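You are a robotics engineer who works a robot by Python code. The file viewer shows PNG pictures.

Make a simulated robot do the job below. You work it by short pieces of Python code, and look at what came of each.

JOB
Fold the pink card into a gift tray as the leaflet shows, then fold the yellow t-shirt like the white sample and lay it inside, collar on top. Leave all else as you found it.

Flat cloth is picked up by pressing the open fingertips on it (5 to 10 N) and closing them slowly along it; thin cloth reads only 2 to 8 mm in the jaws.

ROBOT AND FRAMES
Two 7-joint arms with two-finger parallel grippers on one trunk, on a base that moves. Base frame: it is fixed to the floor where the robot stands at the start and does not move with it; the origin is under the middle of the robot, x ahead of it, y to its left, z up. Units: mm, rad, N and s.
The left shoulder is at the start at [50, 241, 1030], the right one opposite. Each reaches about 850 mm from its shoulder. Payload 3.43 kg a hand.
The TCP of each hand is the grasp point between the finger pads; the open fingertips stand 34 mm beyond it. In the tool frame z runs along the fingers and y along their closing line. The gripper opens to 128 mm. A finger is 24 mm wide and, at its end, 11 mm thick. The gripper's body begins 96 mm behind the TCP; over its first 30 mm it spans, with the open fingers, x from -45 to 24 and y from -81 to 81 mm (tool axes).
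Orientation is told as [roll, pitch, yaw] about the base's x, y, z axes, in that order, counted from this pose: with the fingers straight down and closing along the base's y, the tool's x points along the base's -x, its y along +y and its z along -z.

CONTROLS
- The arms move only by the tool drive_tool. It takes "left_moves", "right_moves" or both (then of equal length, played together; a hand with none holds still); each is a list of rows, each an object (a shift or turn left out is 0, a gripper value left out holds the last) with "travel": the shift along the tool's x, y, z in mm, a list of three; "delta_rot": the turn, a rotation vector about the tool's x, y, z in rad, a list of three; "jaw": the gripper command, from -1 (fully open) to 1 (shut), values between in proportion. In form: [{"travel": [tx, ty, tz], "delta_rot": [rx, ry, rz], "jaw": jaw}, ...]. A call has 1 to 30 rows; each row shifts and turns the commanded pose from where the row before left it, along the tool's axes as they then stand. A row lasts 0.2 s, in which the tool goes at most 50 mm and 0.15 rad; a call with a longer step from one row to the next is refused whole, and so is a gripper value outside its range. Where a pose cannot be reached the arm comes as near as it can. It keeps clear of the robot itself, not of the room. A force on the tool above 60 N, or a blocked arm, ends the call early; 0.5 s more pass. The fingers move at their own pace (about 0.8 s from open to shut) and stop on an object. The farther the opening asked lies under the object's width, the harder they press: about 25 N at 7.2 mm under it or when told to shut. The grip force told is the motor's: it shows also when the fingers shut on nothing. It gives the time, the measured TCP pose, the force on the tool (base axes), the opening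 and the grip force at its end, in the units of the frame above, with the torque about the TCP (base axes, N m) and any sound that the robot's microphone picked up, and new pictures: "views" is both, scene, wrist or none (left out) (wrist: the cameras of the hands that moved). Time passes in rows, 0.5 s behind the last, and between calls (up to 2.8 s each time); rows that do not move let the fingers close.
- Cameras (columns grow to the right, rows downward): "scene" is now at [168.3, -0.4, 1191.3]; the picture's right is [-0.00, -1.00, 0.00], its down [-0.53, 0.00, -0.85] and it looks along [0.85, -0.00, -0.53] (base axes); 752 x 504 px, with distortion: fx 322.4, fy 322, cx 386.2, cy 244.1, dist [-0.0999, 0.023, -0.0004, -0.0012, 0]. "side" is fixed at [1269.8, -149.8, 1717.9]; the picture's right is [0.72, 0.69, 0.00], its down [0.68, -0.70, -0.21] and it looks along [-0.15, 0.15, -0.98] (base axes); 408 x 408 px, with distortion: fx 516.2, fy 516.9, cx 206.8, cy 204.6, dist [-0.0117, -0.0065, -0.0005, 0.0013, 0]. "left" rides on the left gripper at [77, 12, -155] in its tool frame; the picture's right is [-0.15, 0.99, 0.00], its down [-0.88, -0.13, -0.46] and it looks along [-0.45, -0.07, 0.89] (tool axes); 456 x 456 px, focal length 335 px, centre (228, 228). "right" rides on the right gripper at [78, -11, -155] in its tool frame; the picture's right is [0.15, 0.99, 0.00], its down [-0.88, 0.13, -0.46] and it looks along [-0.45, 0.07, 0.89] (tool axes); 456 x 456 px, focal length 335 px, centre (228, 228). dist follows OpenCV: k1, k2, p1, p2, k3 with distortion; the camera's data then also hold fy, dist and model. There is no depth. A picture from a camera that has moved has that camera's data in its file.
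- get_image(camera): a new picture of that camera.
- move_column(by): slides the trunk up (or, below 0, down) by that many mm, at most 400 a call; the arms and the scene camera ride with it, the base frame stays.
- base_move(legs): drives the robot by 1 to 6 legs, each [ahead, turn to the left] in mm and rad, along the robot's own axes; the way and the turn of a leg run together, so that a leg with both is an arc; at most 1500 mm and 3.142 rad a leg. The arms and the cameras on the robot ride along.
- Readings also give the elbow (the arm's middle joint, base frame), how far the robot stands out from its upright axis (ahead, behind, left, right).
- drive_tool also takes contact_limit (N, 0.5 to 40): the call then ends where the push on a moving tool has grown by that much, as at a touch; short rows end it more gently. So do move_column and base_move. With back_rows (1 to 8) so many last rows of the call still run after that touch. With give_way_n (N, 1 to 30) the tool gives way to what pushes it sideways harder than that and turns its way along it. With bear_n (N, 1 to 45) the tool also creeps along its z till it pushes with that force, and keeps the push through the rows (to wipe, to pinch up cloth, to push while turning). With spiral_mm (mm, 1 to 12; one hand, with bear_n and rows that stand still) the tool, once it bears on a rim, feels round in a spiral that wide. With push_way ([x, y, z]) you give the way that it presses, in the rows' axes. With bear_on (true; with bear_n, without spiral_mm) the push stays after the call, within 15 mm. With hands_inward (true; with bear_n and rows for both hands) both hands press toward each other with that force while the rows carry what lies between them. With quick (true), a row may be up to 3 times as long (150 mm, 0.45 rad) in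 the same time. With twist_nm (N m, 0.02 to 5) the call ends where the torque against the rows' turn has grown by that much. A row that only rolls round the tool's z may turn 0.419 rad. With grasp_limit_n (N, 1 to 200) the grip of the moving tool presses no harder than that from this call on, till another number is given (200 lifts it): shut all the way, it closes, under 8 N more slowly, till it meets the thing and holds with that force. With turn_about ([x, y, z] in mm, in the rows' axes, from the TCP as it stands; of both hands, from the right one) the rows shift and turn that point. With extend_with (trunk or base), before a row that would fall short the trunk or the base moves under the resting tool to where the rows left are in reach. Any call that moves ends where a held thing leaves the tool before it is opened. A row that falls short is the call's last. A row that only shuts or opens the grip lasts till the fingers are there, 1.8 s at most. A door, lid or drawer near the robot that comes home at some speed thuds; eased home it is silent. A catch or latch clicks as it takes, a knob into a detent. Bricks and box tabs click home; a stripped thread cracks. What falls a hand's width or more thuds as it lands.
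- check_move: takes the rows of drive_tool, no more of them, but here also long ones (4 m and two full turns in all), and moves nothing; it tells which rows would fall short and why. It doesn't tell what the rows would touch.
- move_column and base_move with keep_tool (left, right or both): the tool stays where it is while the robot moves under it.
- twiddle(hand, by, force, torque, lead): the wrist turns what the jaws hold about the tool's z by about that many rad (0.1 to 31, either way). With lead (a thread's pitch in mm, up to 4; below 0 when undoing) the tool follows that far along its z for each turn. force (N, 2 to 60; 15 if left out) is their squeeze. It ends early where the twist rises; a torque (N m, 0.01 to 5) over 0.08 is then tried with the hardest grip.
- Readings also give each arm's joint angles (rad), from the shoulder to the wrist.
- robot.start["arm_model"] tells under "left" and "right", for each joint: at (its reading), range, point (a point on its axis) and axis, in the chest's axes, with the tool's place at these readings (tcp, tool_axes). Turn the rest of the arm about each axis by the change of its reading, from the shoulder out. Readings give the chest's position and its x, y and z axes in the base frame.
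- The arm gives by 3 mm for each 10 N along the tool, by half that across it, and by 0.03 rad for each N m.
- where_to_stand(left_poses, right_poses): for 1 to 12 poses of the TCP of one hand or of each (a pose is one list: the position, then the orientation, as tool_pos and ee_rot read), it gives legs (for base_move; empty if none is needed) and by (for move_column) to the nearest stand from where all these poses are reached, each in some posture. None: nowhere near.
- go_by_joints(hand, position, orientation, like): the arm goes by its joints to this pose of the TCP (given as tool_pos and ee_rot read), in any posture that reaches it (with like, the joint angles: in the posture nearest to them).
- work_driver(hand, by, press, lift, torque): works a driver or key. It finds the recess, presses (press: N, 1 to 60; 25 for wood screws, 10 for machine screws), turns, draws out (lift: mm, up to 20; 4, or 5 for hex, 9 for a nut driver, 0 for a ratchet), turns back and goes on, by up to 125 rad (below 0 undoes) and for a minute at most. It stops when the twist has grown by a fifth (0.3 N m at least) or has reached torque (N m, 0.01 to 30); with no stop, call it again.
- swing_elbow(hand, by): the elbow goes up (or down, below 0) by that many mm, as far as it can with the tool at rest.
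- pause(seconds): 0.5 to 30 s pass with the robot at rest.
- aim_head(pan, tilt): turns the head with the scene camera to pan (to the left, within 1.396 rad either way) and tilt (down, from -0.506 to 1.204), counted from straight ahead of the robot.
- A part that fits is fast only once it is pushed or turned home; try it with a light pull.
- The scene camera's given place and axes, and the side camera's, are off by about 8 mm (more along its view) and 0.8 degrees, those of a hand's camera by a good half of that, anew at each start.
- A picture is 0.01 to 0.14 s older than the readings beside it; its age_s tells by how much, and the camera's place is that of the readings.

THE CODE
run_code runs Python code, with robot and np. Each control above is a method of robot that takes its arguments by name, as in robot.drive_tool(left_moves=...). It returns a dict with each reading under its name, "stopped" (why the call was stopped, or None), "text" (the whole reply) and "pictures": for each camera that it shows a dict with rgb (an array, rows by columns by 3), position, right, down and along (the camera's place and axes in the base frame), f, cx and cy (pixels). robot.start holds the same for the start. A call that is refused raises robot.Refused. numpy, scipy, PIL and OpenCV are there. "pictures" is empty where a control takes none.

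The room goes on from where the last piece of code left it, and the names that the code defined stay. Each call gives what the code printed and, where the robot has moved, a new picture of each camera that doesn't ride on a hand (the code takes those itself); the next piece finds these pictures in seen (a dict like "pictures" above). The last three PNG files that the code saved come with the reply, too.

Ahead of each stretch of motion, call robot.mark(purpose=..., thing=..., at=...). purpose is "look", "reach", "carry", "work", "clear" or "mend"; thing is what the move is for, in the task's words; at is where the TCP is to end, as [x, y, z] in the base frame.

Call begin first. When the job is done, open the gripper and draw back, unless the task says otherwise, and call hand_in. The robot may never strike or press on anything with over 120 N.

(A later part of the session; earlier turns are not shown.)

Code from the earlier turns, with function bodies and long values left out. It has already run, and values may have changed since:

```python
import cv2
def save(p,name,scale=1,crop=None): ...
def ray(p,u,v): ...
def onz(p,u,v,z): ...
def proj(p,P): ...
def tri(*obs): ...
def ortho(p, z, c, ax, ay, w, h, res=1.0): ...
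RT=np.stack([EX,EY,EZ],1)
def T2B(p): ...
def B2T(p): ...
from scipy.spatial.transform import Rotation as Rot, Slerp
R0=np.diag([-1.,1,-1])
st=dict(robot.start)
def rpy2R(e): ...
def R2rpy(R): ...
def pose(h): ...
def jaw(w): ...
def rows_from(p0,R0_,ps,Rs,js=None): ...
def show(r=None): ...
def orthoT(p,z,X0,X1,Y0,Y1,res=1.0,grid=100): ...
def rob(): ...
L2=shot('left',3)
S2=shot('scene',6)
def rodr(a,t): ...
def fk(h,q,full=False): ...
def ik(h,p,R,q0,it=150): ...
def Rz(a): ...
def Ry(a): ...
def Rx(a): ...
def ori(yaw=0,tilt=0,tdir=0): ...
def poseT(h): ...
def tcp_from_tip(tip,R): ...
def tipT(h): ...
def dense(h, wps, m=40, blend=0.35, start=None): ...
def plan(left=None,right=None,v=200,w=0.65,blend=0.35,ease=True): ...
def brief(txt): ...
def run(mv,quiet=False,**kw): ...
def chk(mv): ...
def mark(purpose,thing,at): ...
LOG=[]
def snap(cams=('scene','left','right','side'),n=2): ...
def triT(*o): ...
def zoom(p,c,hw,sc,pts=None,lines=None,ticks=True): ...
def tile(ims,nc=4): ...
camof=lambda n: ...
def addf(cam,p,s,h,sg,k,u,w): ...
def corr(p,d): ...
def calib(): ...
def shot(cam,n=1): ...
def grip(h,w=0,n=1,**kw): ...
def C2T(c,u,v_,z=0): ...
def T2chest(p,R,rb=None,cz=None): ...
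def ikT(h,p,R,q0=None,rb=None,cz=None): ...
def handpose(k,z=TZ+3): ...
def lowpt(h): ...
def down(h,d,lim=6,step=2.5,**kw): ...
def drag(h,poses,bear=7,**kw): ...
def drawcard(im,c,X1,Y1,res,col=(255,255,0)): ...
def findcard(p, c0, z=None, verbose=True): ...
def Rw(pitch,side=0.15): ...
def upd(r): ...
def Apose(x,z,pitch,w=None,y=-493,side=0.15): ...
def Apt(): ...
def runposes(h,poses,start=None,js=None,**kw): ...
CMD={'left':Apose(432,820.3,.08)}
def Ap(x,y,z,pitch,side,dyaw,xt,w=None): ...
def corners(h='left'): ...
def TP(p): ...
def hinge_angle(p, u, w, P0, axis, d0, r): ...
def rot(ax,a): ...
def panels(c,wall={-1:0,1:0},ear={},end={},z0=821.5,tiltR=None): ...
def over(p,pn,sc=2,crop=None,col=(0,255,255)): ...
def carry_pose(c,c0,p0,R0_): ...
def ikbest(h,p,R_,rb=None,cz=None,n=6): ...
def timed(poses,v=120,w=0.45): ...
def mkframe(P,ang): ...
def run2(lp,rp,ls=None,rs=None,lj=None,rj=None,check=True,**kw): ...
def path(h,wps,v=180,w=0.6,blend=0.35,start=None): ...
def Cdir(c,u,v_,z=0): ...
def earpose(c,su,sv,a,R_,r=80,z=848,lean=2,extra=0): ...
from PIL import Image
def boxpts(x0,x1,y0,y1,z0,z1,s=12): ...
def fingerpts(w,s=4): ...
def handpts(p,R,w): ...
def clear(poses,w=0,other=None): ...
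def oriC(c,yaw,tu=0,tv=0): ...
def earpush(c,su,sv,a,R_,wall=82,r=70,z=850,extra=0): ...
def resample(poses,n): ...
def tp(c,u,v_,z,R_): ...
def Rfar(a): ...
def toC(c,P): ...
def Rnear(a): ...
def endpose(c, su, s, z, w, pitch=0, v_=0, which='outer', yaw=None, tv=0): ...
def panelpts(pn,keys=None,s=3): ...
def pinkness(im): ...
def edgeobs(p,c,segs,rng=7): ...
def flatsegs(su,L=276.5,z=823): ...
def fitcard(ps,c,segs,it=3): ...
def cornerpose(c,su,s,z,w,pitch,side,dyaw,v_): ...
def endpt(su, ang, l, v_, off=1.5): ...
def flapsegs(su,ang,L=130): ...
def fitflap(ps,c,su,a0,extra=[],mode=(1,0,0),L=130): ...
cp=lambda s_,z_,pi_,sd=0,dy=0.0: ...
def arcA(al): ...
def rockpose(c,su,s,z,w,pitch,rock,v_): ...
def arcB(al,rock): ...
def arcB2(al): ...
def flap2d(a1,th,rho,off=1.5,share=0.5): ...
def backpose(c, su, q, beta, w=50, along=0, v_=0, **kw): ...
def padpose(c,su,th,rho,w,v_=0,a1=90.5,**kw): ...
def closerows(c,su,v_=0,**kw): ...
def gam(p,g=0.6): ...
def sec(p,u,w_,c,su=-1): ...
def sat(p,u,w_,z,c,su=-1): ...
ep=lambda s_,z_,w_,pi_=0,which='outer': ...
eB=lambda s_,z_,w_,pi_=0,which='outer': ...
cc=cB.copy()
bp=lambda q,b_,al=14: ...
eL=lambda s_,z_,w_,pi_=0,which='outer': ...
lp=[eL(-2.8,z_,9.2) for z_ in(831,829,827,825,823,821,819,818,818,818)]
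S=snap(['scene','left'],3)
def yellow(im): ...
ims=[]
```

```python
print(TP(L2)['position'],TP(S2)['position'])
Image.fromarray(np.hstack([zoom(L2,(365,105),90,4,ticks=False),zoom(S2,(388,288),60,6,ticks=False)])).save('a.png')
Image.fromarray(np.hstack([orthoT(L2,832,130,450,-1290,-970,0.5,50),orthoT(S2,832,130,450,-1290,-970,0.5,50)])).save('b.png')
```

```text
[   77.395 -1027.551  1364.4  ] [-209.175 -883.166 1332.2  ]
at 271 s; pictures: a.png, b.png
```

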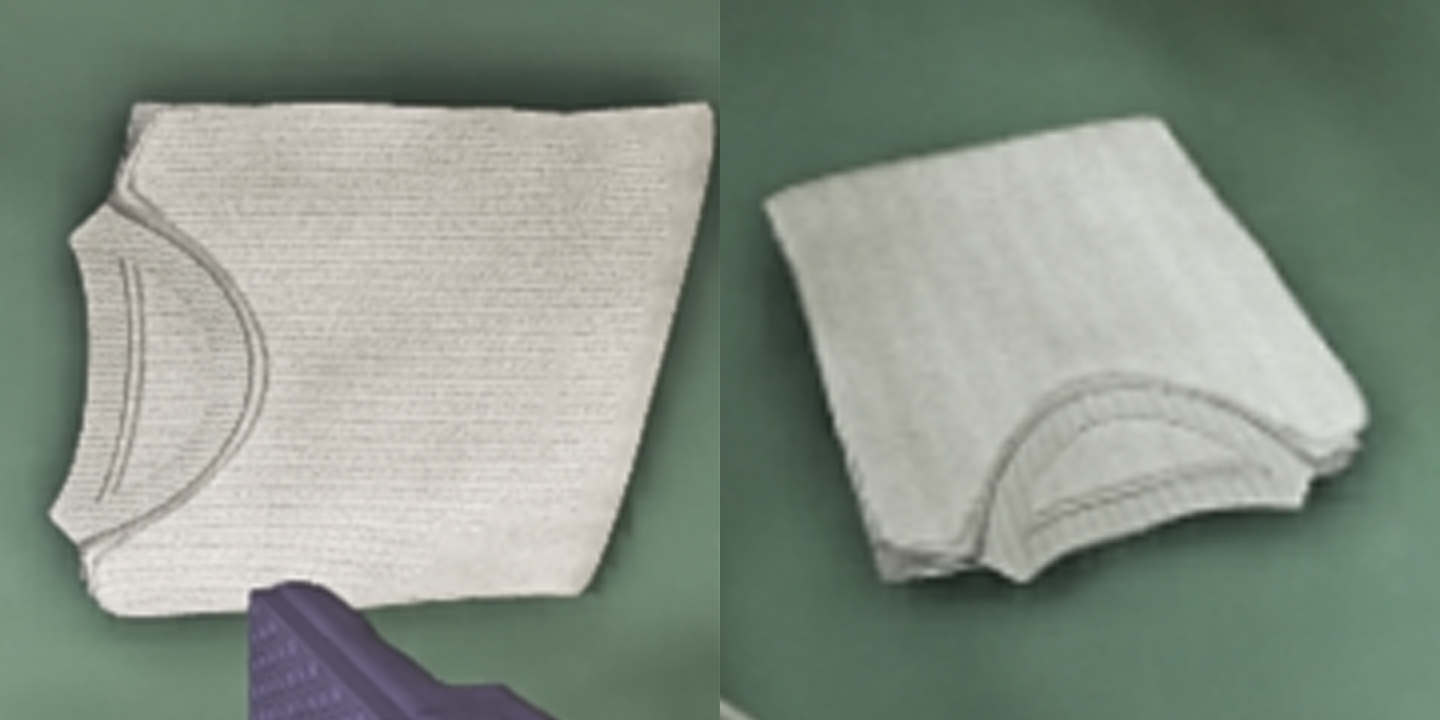

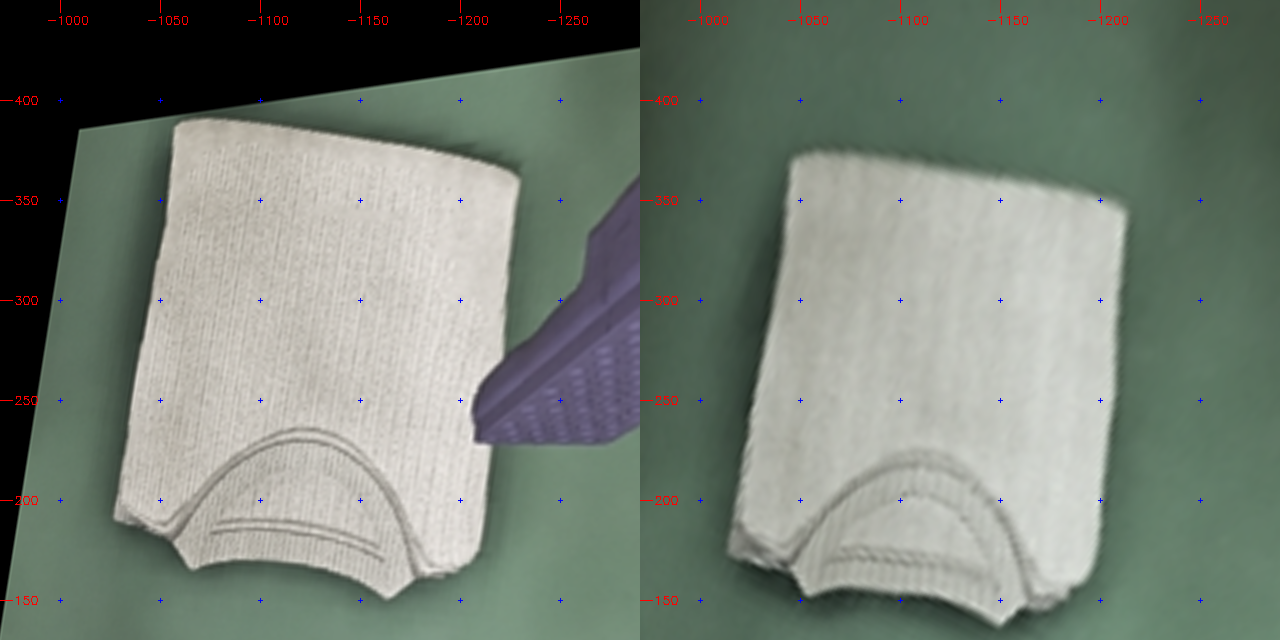

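```python
pl,Rl=poseT('left');pr,Rr_=poseT('right')
cc=np.array([*(pl[:2]-Cdir(cc,143.4,1)[:2]),cc[2]]);print(cc)
gL=(pl+[0,0,0.6],oriC(cc,np.pi))
def traypose(P,phi):
    c=np.array([0,0,phi]);c[:2]=np.array(P)-Cdir(c,143.4,1)[:2];return c
def traycorners(c): return np.array([C2T(c,a,b,850) for a,b in[(148,119),(-148,119),(-148,-119),(148,-119)]])
T_=np.linspace(0,1,17)[1:];sm=lambda t:np.clip(t,0,1)**2*(3-2*np.clip(t,0,1))
cs=[]
for t in T_:
    f=np.clip(np.interp(t,[0,0.08,0.92,1],[0,0.045,0.955,1]),0,1)
    P=pl[:2]+np.array([(325-pl[0])*sm(t),(-260-pl[1])*sm((t-0.25)/0.75)]);cs.append(traypose(P,cc[2]+(np.pi/2-cc[2])*f))
lp=[(0.5*(CMD['left'][0]+gL[0]),gL[1])]+[gL]*5+[carry_pose(c,cc,*gL) for c in cs]
print('tray corners Ymin',[int(traycorners(c)[:,1].min()) for c in cs],'Ymax',max(traycorners(c)[:,1].max() for c in cs))
cT=cs[-1];print(cT)
def pushpose(X,z,w,tilt,Y=-260):
    R_=ori(1.5*np.pi,tilt,0);y=R_[:,1]*np.sign(R_[0,1]);return np.array([X,Y,z])+y*w/2-34*R_[:,2],R_
X0=cT[0]-148
lp2=[pushpose(X0+d,z_,w_,ti) for d,z_,w_,ti in[(0,826,10,0),(-2,829,30,0.0),(-2,833,56,0.05),(4,836,60,0.13),(18,838,60,0.22),(38,838,60,0.3),(62,838,60,0.38),(88,838,60,0.45),(113,838,60,0.52),(135,838,60,0.57),(151,838,60,0.6),(159,838,60,0.62),(162,838,60,0.62)]]
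print('end X',X0+162)
hovR=(np.array([92,-800,1040.]),ori(-np.pi/2,0.3,-0.3))
rp=[(0.5*(CMD['right'][0]+pr),Rr_),(pr+[0,0,4]+Cdir(cc,-3,0),Rr_)]+path('right',[(pr+[0,0,85]+Cdir(cc,-6,0),Rr_,None),(np.array([95,-520,1010.]),ori(-2.6,0.15,-0.3),None),(*hovR,None)],v=200,w=0.6,blend=0.35,start=(pr+[0,0,4]+Cdir(cc,-3,0),Rr_))
rj=[None]*len(rp);rj[8]=jaw(60)
n=max(len(lp),len(rp));L=lp+[lp[-1]]*(n-len(lp));Rr=rp+[rp[-1]]*(n-len(rp));print(len(lp),len(rp))
print(np.array([clear([Rr[i]],128 if i<9 else 60,(*L[i],10))[0] for i in range(n)]).T,[int((p+34*R[:,2])[2]) for p,R in Rr[:9]])
c_=chk({'left_moves':rows_from(*CMD['left'],[a for a,b in L],[b for a,b in L]),'right_moves':rows_from(*CMD['right'],[a for a,b in Rr],[b for a,b in Rr])})
q=st['left_joint angles']
for p,R in (lp+lp2)[6::2]:
    q,e1,e2=ikT('left',p,R,q);print(p.round(0),round(e1,1),q.round(2))
```

```text
[ 162.571 -245.335   -0.146]
tray corners Ymin [-404, -396, -408, -415, -421, -429, -436, -443, -447, -449, -448, -441, -430, -413, -394, -380] Ymax -56.62968606323063
[ 468.4   -261.       1.571]
end X 482.4
22 20
[[113. 113. 117. 123. 123. 107.  98.  98. 105. 122. 127. 130. 130. 131. 132. 133. 135. 137. 139. 140. 140. 140.]
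 [419. 422. 424. 430. 449. 482. 515. 548. 583. 643. 676. 705. 733. 762. 794. 823. 853. 886. 913. 927. 927. 927.]
 [ 63.  65.  65.  67.  80. 109. 140. 173. 211. 255. 290. 314. 340. 362. 382. 402. 417. 434. 449. 453. 448. 446.]] [819, 826, 842, 874, 908, 922, 934, 945, 957]
22 rows: every row is in reach
[ 186. -104.  860.] 0.0 [ 1.86  0.92 -1.88  1.89 -1.43  1.44  0.84]
[ 197. -104.  860.] 0.1 [ 1.86  0.89 -1.89  1.84 -1.42  1.44  1.03]
[ 217. -107.  859.] 0.0 [ 1.85  0.84 -1.89  1.75 -1.41  1.43  1.23]
[ 242. -128.  860.] 0.0 [ 1.84  0.74 -1.89  1.64 -1.38  1.42  1.45]
[ 268. -162.  860.] 0.0 [ 1.82  0.6  -1.89  1.49 -1.35  1.42  1.67]
[ 292. -201.  860.] 0.1 [ 1.8   0.45 -1.88  1.33 -1.32  1.42  1.89]
[ 312. -236.  860.] 0.0 [ 1.78  0.31 -1.88  1.17 -1.29  1.43  2.1 ]
[ 323. -257.  860.] 0.0 [ 1.76  0.22 -1.89  1.05 -1.27  1.43  2.29]
[ 325. -260.  860.] 0.0 [ 1.76  0.21 -1.89  1.03 -1.26  1.43  2.34]
[ 345. -260.  868.] 0.0 [ 1.77  0.18 -1.89  0.98 -1.28  1.42  2.31]
[ 360. -260.  878.] 0.1 [ 1.82  0.24 -1.92  1.14 -1.39  1.27  2.43]
[ 398. -260.  881.] 0.0 [ 1.82  0.24 -1.96  1.14 -1.51  1.14  2.48]
[ 443. -260.  882.] 0.0 [ 1.79  0.19 -1.98  1.04 -1.6   1.02  2.48]
[ 477. -260.  883.] 0.1 [ 1.75  0.14 -1.98  0.89 -1.64  0.95  2.44]
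[ 487. -260.  883.] 0.0 [ 1.73  0.11 -1.98  0.84 -1.64  0.93  2.41]
at 271 s; pictures: scene, side
```

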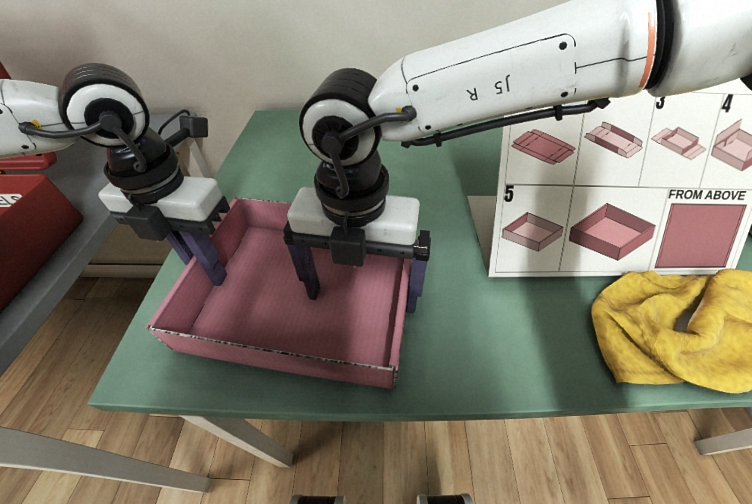

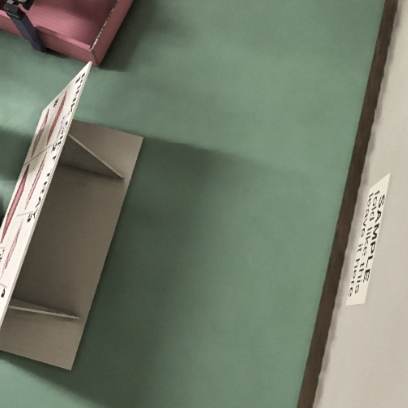

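```python
mark('carry','gift tray (to the back of the table, to make room)',lp2[-1][0])
r=run2(lp,rp,CMD['left'],CMD['right'],None,rj)
S=snap(['scene','right','side'],2)
TRAY=lambda c:panels(c,{-1:90,1:90},{(1,-1):90,(1,1):90,(-1,1):90,(-1,-1):90},{-1:(90,90,90),1:(90,90,90)})
Image.fromarray(over(S['side'],TRAY(cT),2)).save('a.png')
save(S['right'],'b.png',2)
```

```text
22 rows: every row is in reach
t 275.5 stopped None
left T [ 325.478 -261.797  858.3  ] rpy [-0.002, 0.003, -1.073] F(T) [1.182 0.493 3.7  ] w 9.2 g 14.4 elb [  98.949  -68.772 1129.   ]
right T [  91.737 -800.655 1036.8  ] rpy [0.288, -0.082, -1.082] F(T) [-0.407 -0.119  0.6  ] w 60.1 g 0.0 elb [-187.83  -904.774 1090.   ]
at 275 s; pictures: scene, side, a.png, b.png
```

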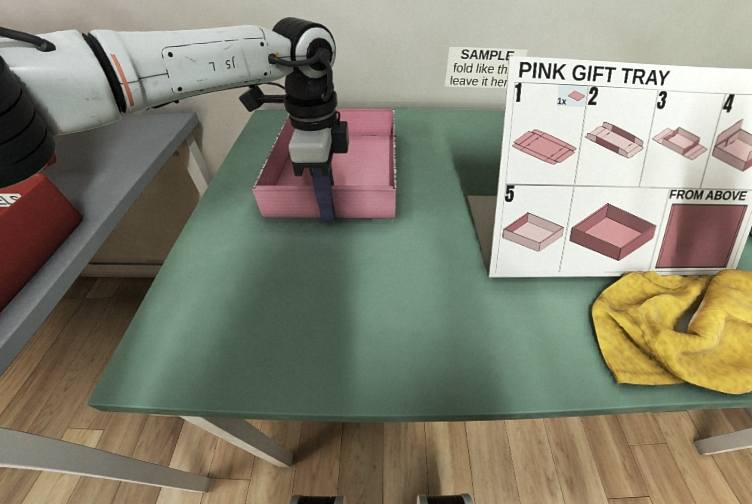

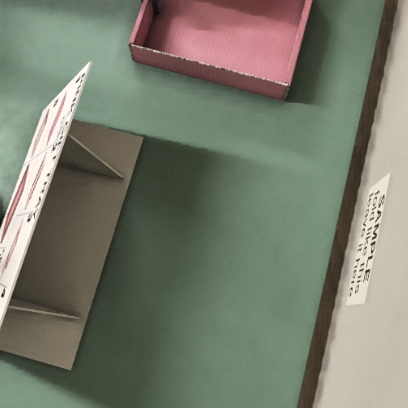

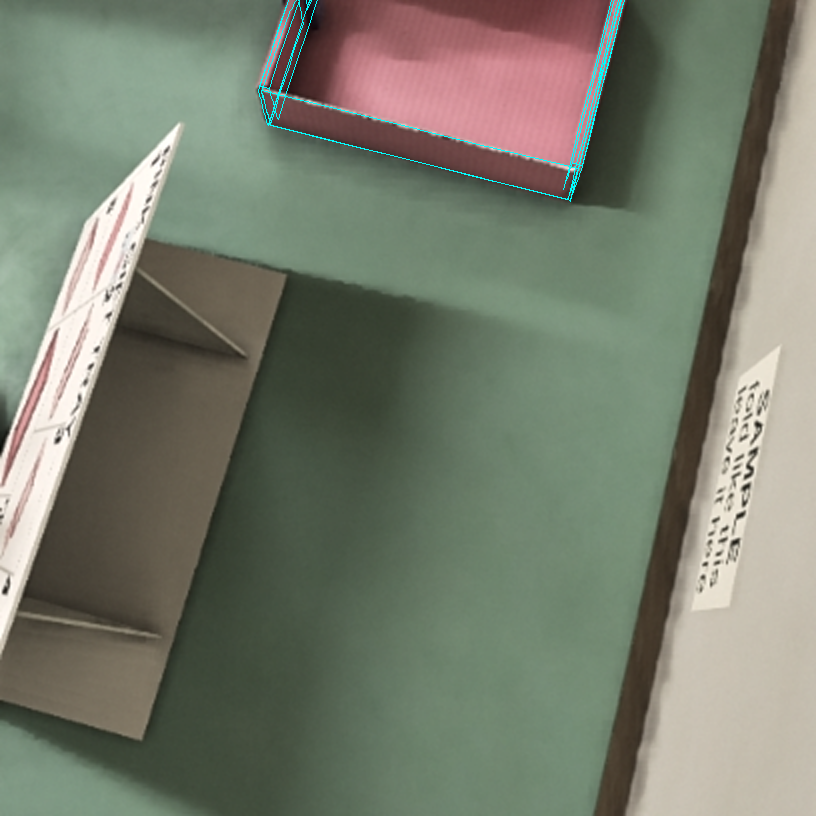

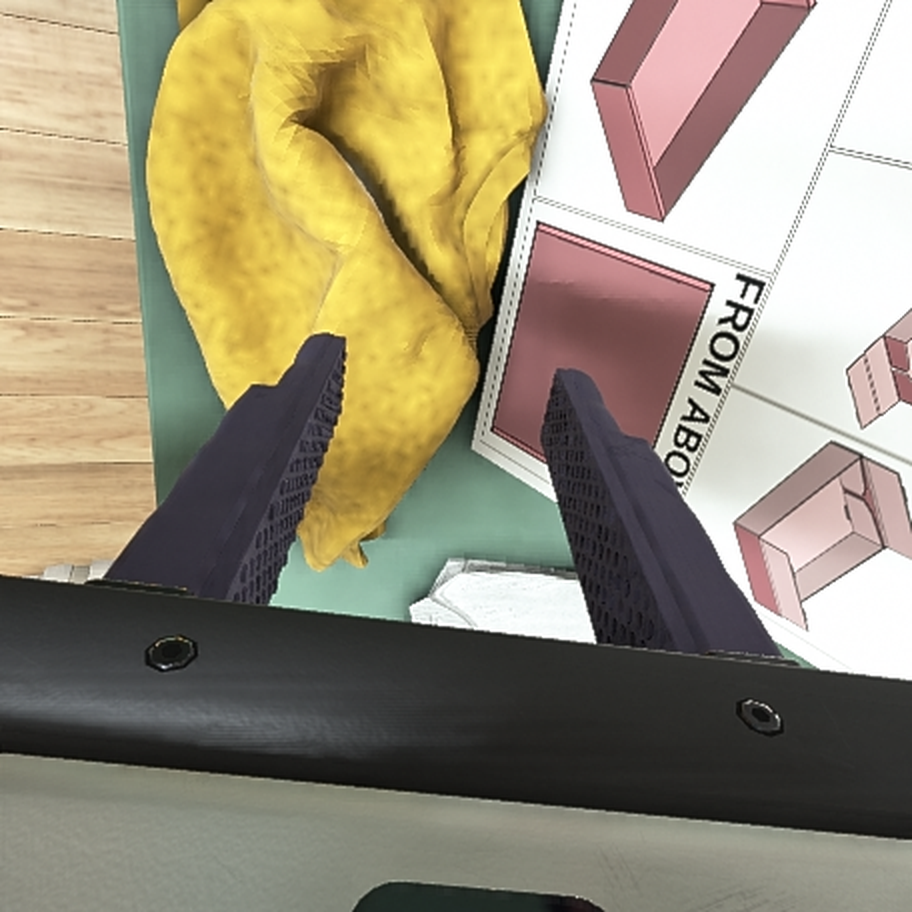

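```python
last=lp2[-1]
ready=(np.array([200,-130,1010.]),ori(1.3*np.pi,0.3,0))
lp3=lp2+path('left',[(last[0]-70*last[1][:,2]+[0,0,8],last[1],None),(*ready,None)],v=200,w=0.6,blend=0.4,start=last)
lj=[jaw(60)]+[None]*(len(lp3)-1)
c_=chk({'left_moves':rows_from(*CMD['left'],[a for a,b in lp3],[b for a,b in lp3])})
if 'every row' in c_['text']:
    r=runposes('left',lp3,start=CMD['left'],js=lj);CMD['left']=lp3[-1]
    mark('look','yellow t-shirt',poseT('right')[0])
    r=upd(robot.aim_head(pan=-0.7,tilt=0.8))
    S=snap(['scene','right','side'],4)
    cT=np.array([630.4,-261,np.pi/2])
    Image.fromarray(over(S['side'],TRAY(cT),2,crop=(100,0,408,150))).save('a.png')
    Image.fromarray(over(S['scene'],{},3,crop=(230,170,620,430))).save('b.png')
    Image.fromarray(np.vstack([orthoT(S['scene'],832,-20,220,-1060,-580,0.5,50),orthoT(S['right'],832,-20,220,-1060,-580,0.5,50)])).save('c.png')
```

```text
24 rows: every row is in reach
t 281.9 stopped None
left T [ 200.53  -131.239 1008.6  ] rpy [0.248, 0.178, -1.679] F(T) [ 1.053 -0.576 -2.2  ] w 59.8 g 0.1 elb [ -39.134  116.293 1209.   ]
right T [  91.833 -800.479 1036.9  ] rpy [0.288, -0.082, -1.082] F(T) [-0.806 -0.015  0.8  ] w 60.1 g 0.0 elb [-188.707 -904.294 1090.   ]
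at 283 s; pictures: scene, side, a.png, b.png, c.png
```

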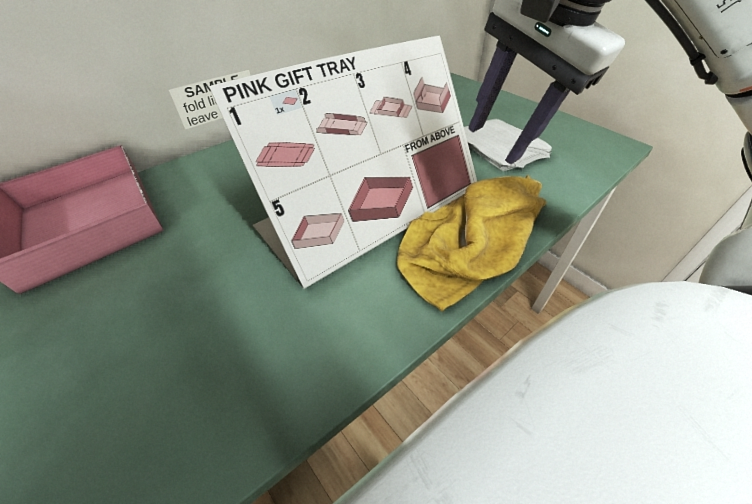

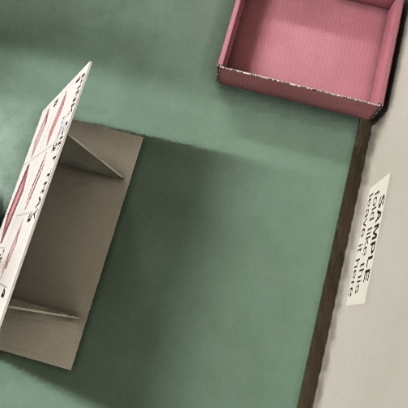

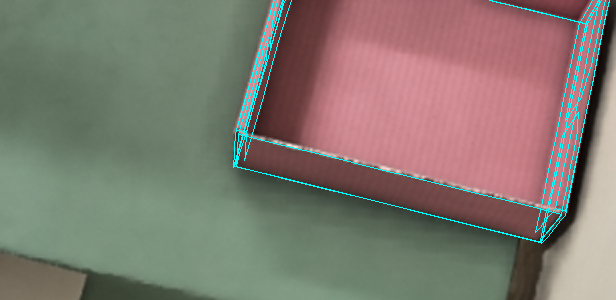

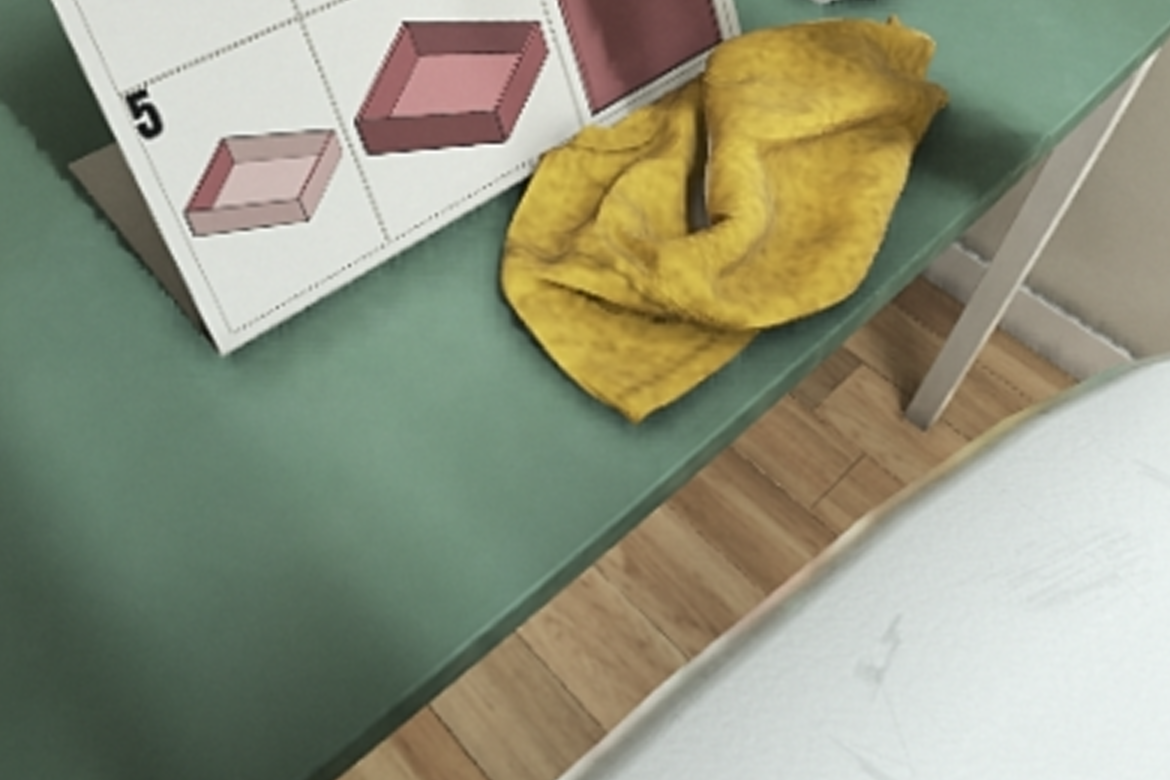

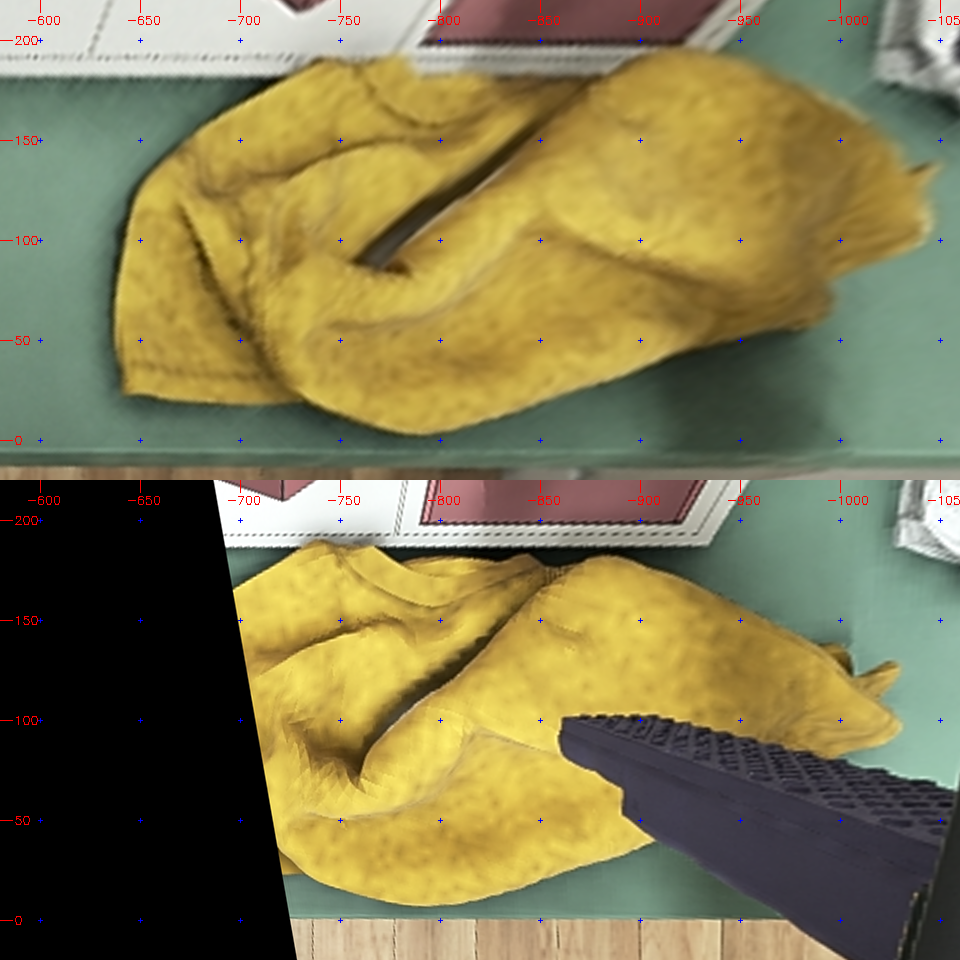

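```python
S=snap(['scene','right'],8)
def enh(im,lo=None,hi=None):
    g=im.astype(float)[...,:2].mean(-1);m=yellow(im)
    lo=np.percentile(g[m],1) if lo is None else lo;hi=np.percentile(g[m],99.7) if hi is None else hi
    o=np.clip((g-lo)/(hi-lo),0,1)*255;return np.dstack([o]*3).astype(np.uint8)
a1=zoom(S['right'],(225,95),85,4.5,ticks=False);a2=zoom(S['scene'],(440,225),42.5,9,ticks=False)
Image.fromarray(np.hstack([a1[:765,:765],enh(a2)[:765,:765]])).save('a.png')
k=[i for i,d in enumerate(LOG) if 'scene' in d][-8]
Image.fromarray(zoom(LOG[k]['scene'],(672,325),80,6,ticks=False)).save('b.png')
```

```text
at 283 s; pictures: a.png, b.png
```

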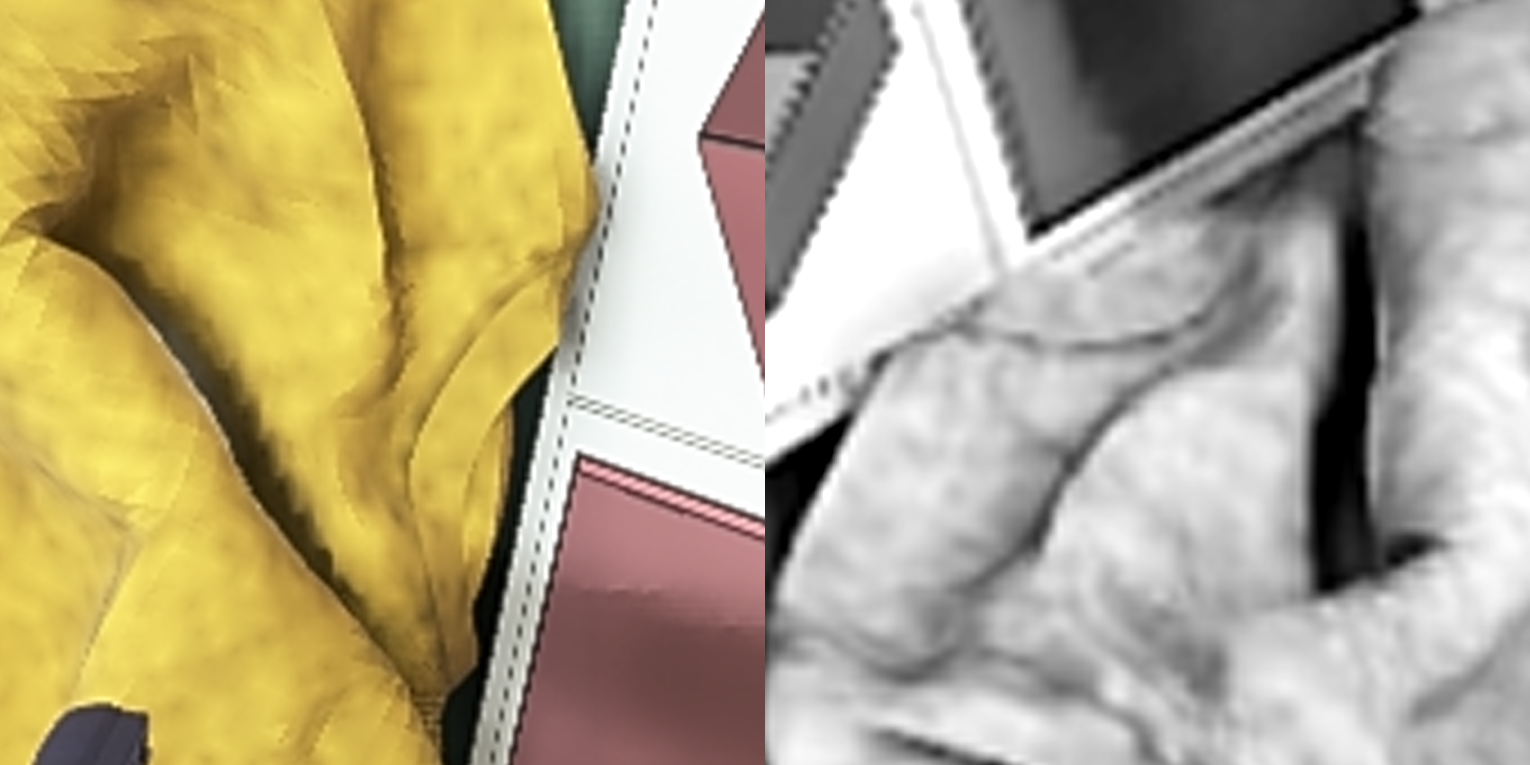

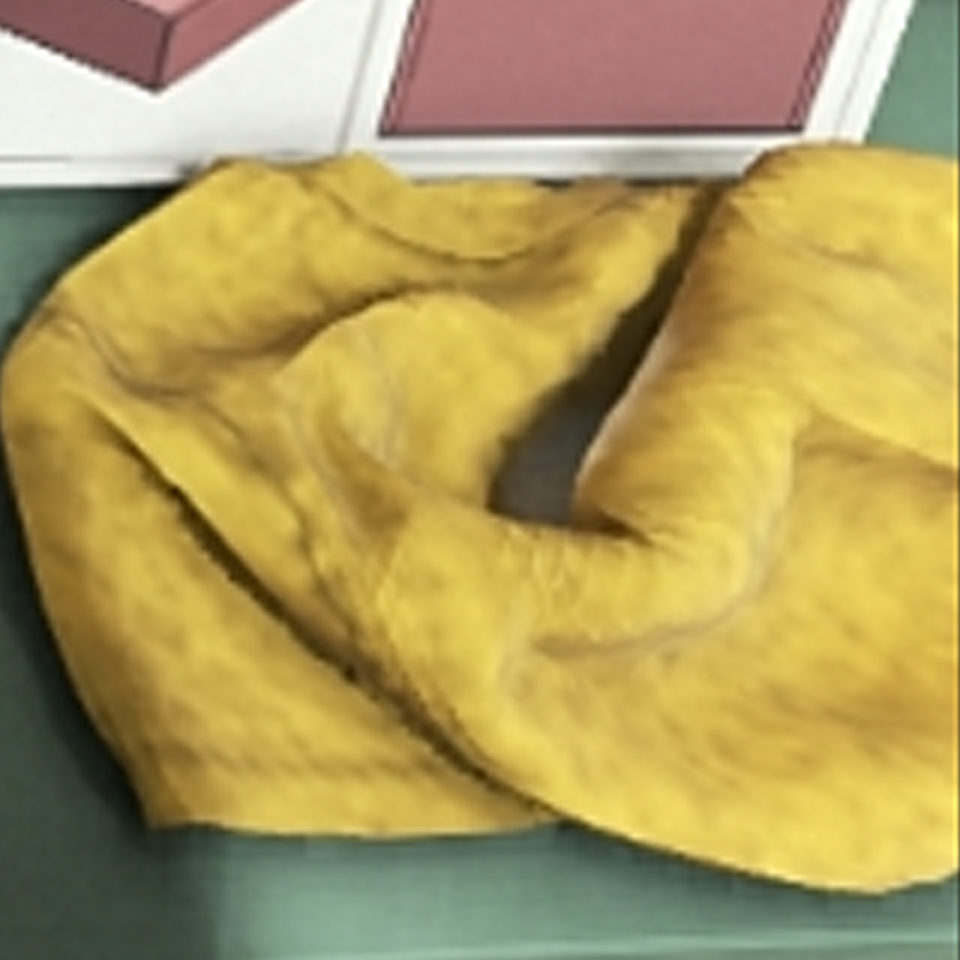

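```python
def pinchpose(x,y,z,yaw,tilt):
    # tip centre at (x,y,z); tilt about the closing line, + toward the camera side
    R_=ori(yaw,0,0)@Rot.from_rotvec([0,tilt,0]).as_matrix();return tcp_from_tip([x,y,z],R_),R_
yawS=np.radians(125)
hS=pinchpose(128,-672,885,yawS,0.2);print(hS[1][:,2],hS[1][:,1])
lp=path('left',[(np.array([105,-400,1010.]),ori(np.radians(175),0.2,-0.5),None),(hS[0]+[-12,25,60],hS[1],None),(*hS,None)],v=220,w=0.68,blend=0.4,start=CMD['left'])
lj=[None]*len(lp);lj[3]=jaw(42)
wR=(np.array([30,-960,1060.]),ori(-np.pi/2,0.25,0.3))
rp=path('right',[(*wR,None)],v=150,w=0.5,start=CMD['right'])
n=max(len(lp),len(rp));L=lp+[lp[-1]]*(n-len(lp));Rr=rp+[rp[-1]]*(n-len(rp))
cl=np.array([clear([L[i]],50,(*Rr[i],60))[0] for i in range(n)]);print(cl.min(0),clear(rp,60).min(0))
if cl.min(0)[0]>30:
    mark('reach','left shoulder of the yellow t-shirt',hS[0])
    r=run2(lp,rp,CMD['left'],CMD['right'],lj,None)
    S=snap(['scene','left','right'],3)
    save(S['left'],'a.png',2)
    Image.fromarray(np.hstack([orthoT(S['left'],828,0,220,-800,-580,0.35,20),orthoT(S['scene'],828,0,220,-800,-580,0.35,20)])).save('b.png')
```

```text
[ 0.114 -0.163 -0.98 ] [-0.819 -0.574  0.   ]
[ 55. 288. 194.] [144. 939. 999.]
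17 rows: left hand would fall short: row 13, 14, 15, 16, 17 (row 13: the arm would meet the robot's body; short by 31.0 mm and 0.105 rad; no clear posture reaches the last pose from here; it does with the tool turned by [-0.489, -0.175, -0.07] rad about the base axes; with extend_with the robot looks for a place from which the rows are in reach)
at 283 s; pictures: scene, side, a.png, b.png
```

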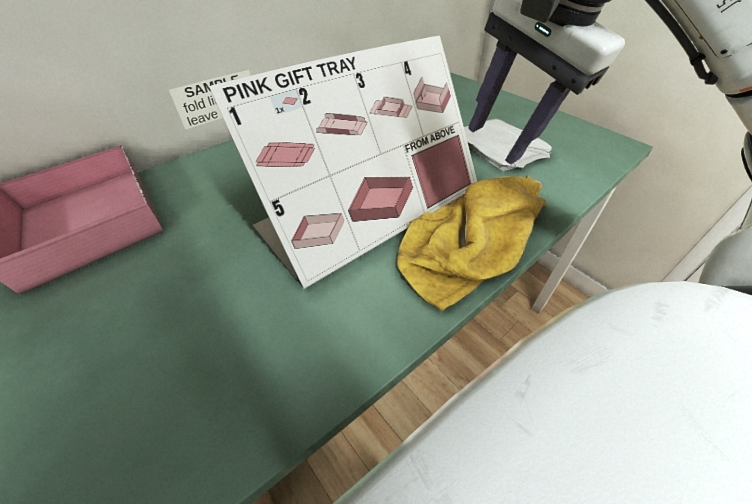

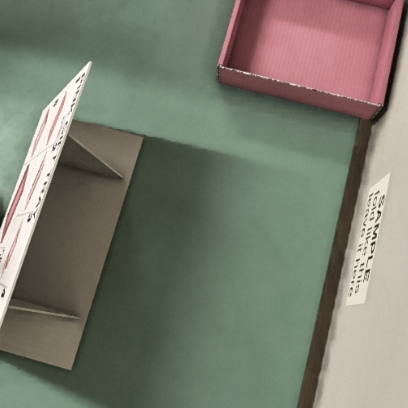

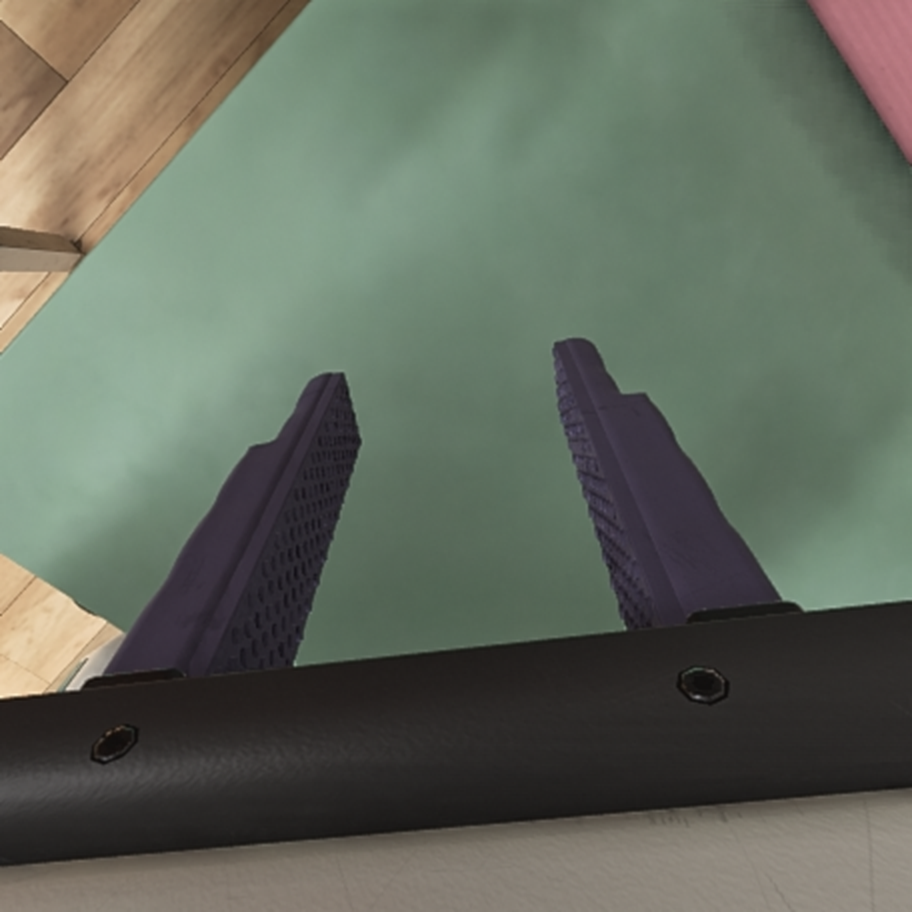

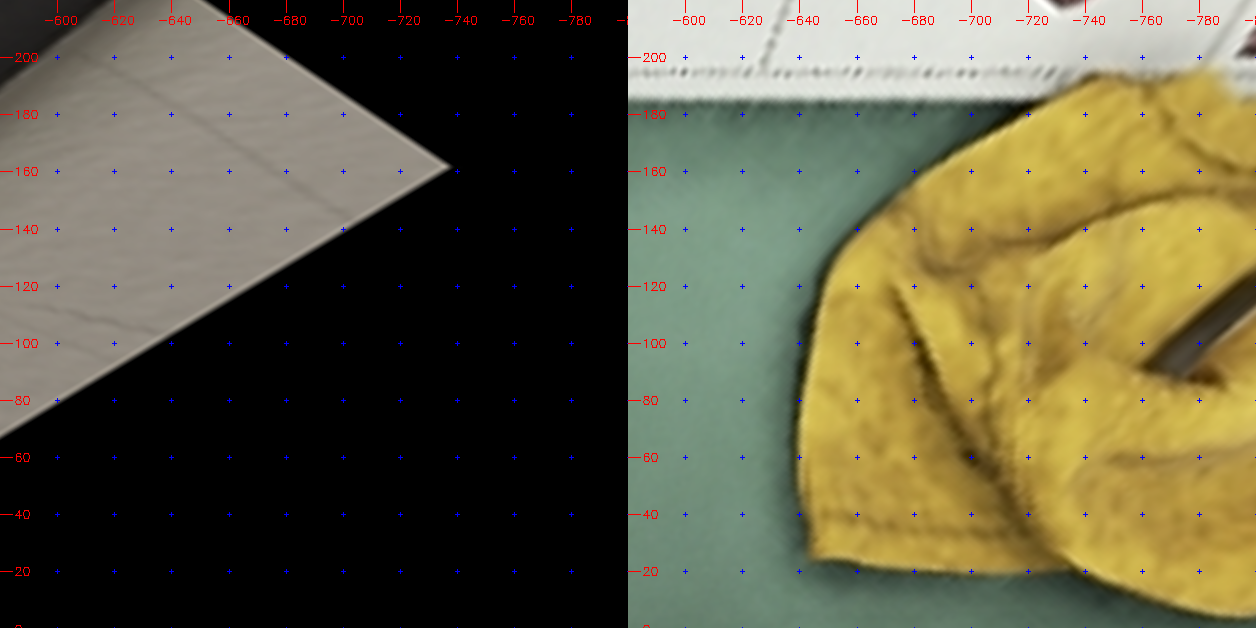

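```python
def eul(R_):
    return [float(x) for x in Rot.from_matrix((RT@R_)@R0.T).as_euler('xyz')]
def poseB(p,R_): return [float(x) for x in T2B(p)]+eul(R_)
print(eul(poseT('left')[1]),st['left_ee_rot'])
yawS=np.radians(128)
for ti in(0.3,0.45,0.6):
    g=pinchpose(142,-687,822,yawS,ti);print(ti,end=' ')
    chk({'left_moves':rows_from(*CMD['left'],[np.array([120,-400,1010.]),g[0]+[0,0,70],g[0]],[ori(np.radians(175),0.2,-0.5),g[1],g[1]])})
for ti in(0.1,0.25):
    g=pinchpose(142,-687,822,yawS,ti)
    w_=robot.where_to_stand(left_poses=[poseB(*g),poseB(g[0]+[0,0,100],g[1])]);print(ti,w_ if w_ is None else {k:v for k,v in w_.items() if k!='pictures'})
```

```text
[0.24400000000000022, 0.17599999999999993, -1.6790000000000003] [0.244, 0.176, -1.679]
0.3 3 rows: left hand would fall short: row 2, 3 (row 2: the arm would meet the robot's body; short by 132.0 mm and 0.384 rad; no clear posture reaches the last pose from here; with extend_with the robot looks for a place from which the rows are in reach)
0.45 3 rows: left hand would fall short: row 2, 3 (row 2: the arm would meet the robot's body; short by 111.0 mm and 0.332 rad; no clear posture reaches the last pose from here; it does with the tool turned by [-0.454, -0.209, -0.157] rad about the base axes; with extend_with the robot looks for a place from which the rows are in reach)
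0.6 3 rows: left hand would fall short: row 2, 3 (row 2: the arm would meet the robot's body; short by 72.0 mm and 0.227 rad; no clear posture reaches the last pose from here; it does with the tool turned by [-0.209, -0.489, 0.0] rad about the base axes; with extend_with the robot looks for a place from which the rows are in reach)
0.1 {'stopped': None, 'text': 'legs: [[0.0, -1.571], [225.0, 0.0], [0.0, 1.571]]\nby: 0.0', 'legs': [[0.0, -1.571], [225.0, 0.0], [0.0, 1.571]], 'by': 0.0}
0.25 {'stopped': None, 'text': 'legs: [[0.0, -1.107], [167.7, 0.0], [0.0, 1.107]]\nby: 0.0', 'legs': [[0.0, -1.107], [167.7, 0.0], [0.0, 1.107]], 'by': 0.0}
at 283 s; pictures: scene, side
```

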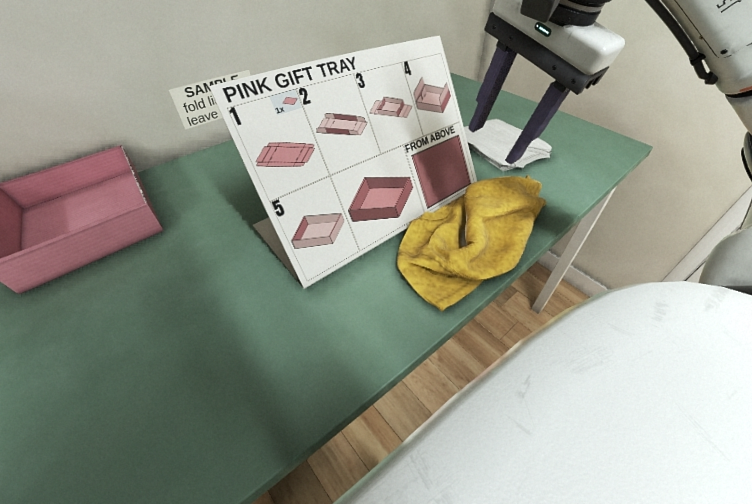

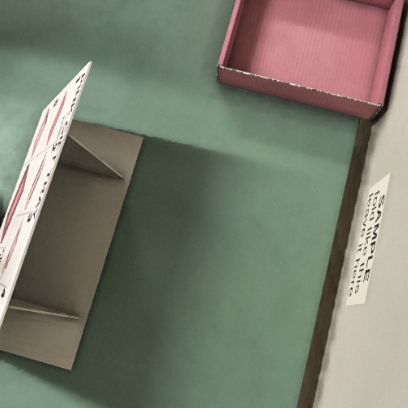

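```python
hS=pinchpose(140,-686,880,yawS,0.18)
mark('reach','left shoulder of the yellow t-shirt',hS[0])
r=upd(robot.base_move(legs=[[0,-0.47]]));brief(r['text']);print(rob())
CMD['left']=poseT('left');CMD['right']=poseT('right');show()
lp=path('left',[(np.array([135,-520,990.]),ori(np.radians(160),0.2,-0.7),None),(hS[0]+[-10,22,45],hS[1],None),(*hS,None)],v=220,w=0.68,blend=0.4,start=CMD['left'])
lj=[None]*len(lp);lj[2]=jaw(42)
print(clear(lp,50,(*CMD['right'],60)).min(0))
g=pinchpose(142,-687,822,yawS,0.15)
c_=chk({'left_moves':rows_from(*CMD['left'],[a for a,b in lp+[g]],[b for a,b in lp+[g]])})
if 'every row' in c_['text'] and clear(lp,50).min(0)[0]>30:
    r=runposes('left',lp,start=CMD['left'],js=lj);CMD['left']=lp[-1]
    S=snap(['scene','left'],3)
    save(S['left'],'a.png',2)
    Image.fromarray(np.hstack([orthoT(S['left'],828,0,220,-800,-580,0.35,20),orthoT(S['scene'],828,0,220,-800,-580,0.35,20)])).save('b.png')
```

```text
[-255.096 -351.58    -0.463]
t 285.2 stopped None
left T [ 252.716 -358.653 1007.5  ] rpy [0.241, 0.178, -2.143] F(T) [-0.328 -0.391 -2.4  ] w 59.8 g 0.0 elb [ 149.131  -31.265 1210.   ]
right T [-144.626 -907.91  1037.1  ] rpy [0.288, -0.082, -1.546] F(T) [-0.591 -0.246  0.5  ] w 60.1 g 0.1 elb [-442.292 -876.021 1090.   ]
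[ 43. 478. 199.]
14 rows: every row is in reach
t 288.8 stopped None
left T [ 136.275 -681.845  914.4  ] rpy [0.002, 0.178, 2.735] F(T) [ 1.347 -1.08  -0.6  ] w 41.8 g 0.1 elb [ 130.57  -348.315 1160.   ]
right T [-145.082 -908.117 1037.   ] rpy [0.288, -0.082, -1.546] F(T) [-0.871 -0.549  0.3  ] w 60.1 g 0.1 elb [-442.292 -876.021 1090.   ]
at 289 s; pictures: scene, side, a.png, b.png
```

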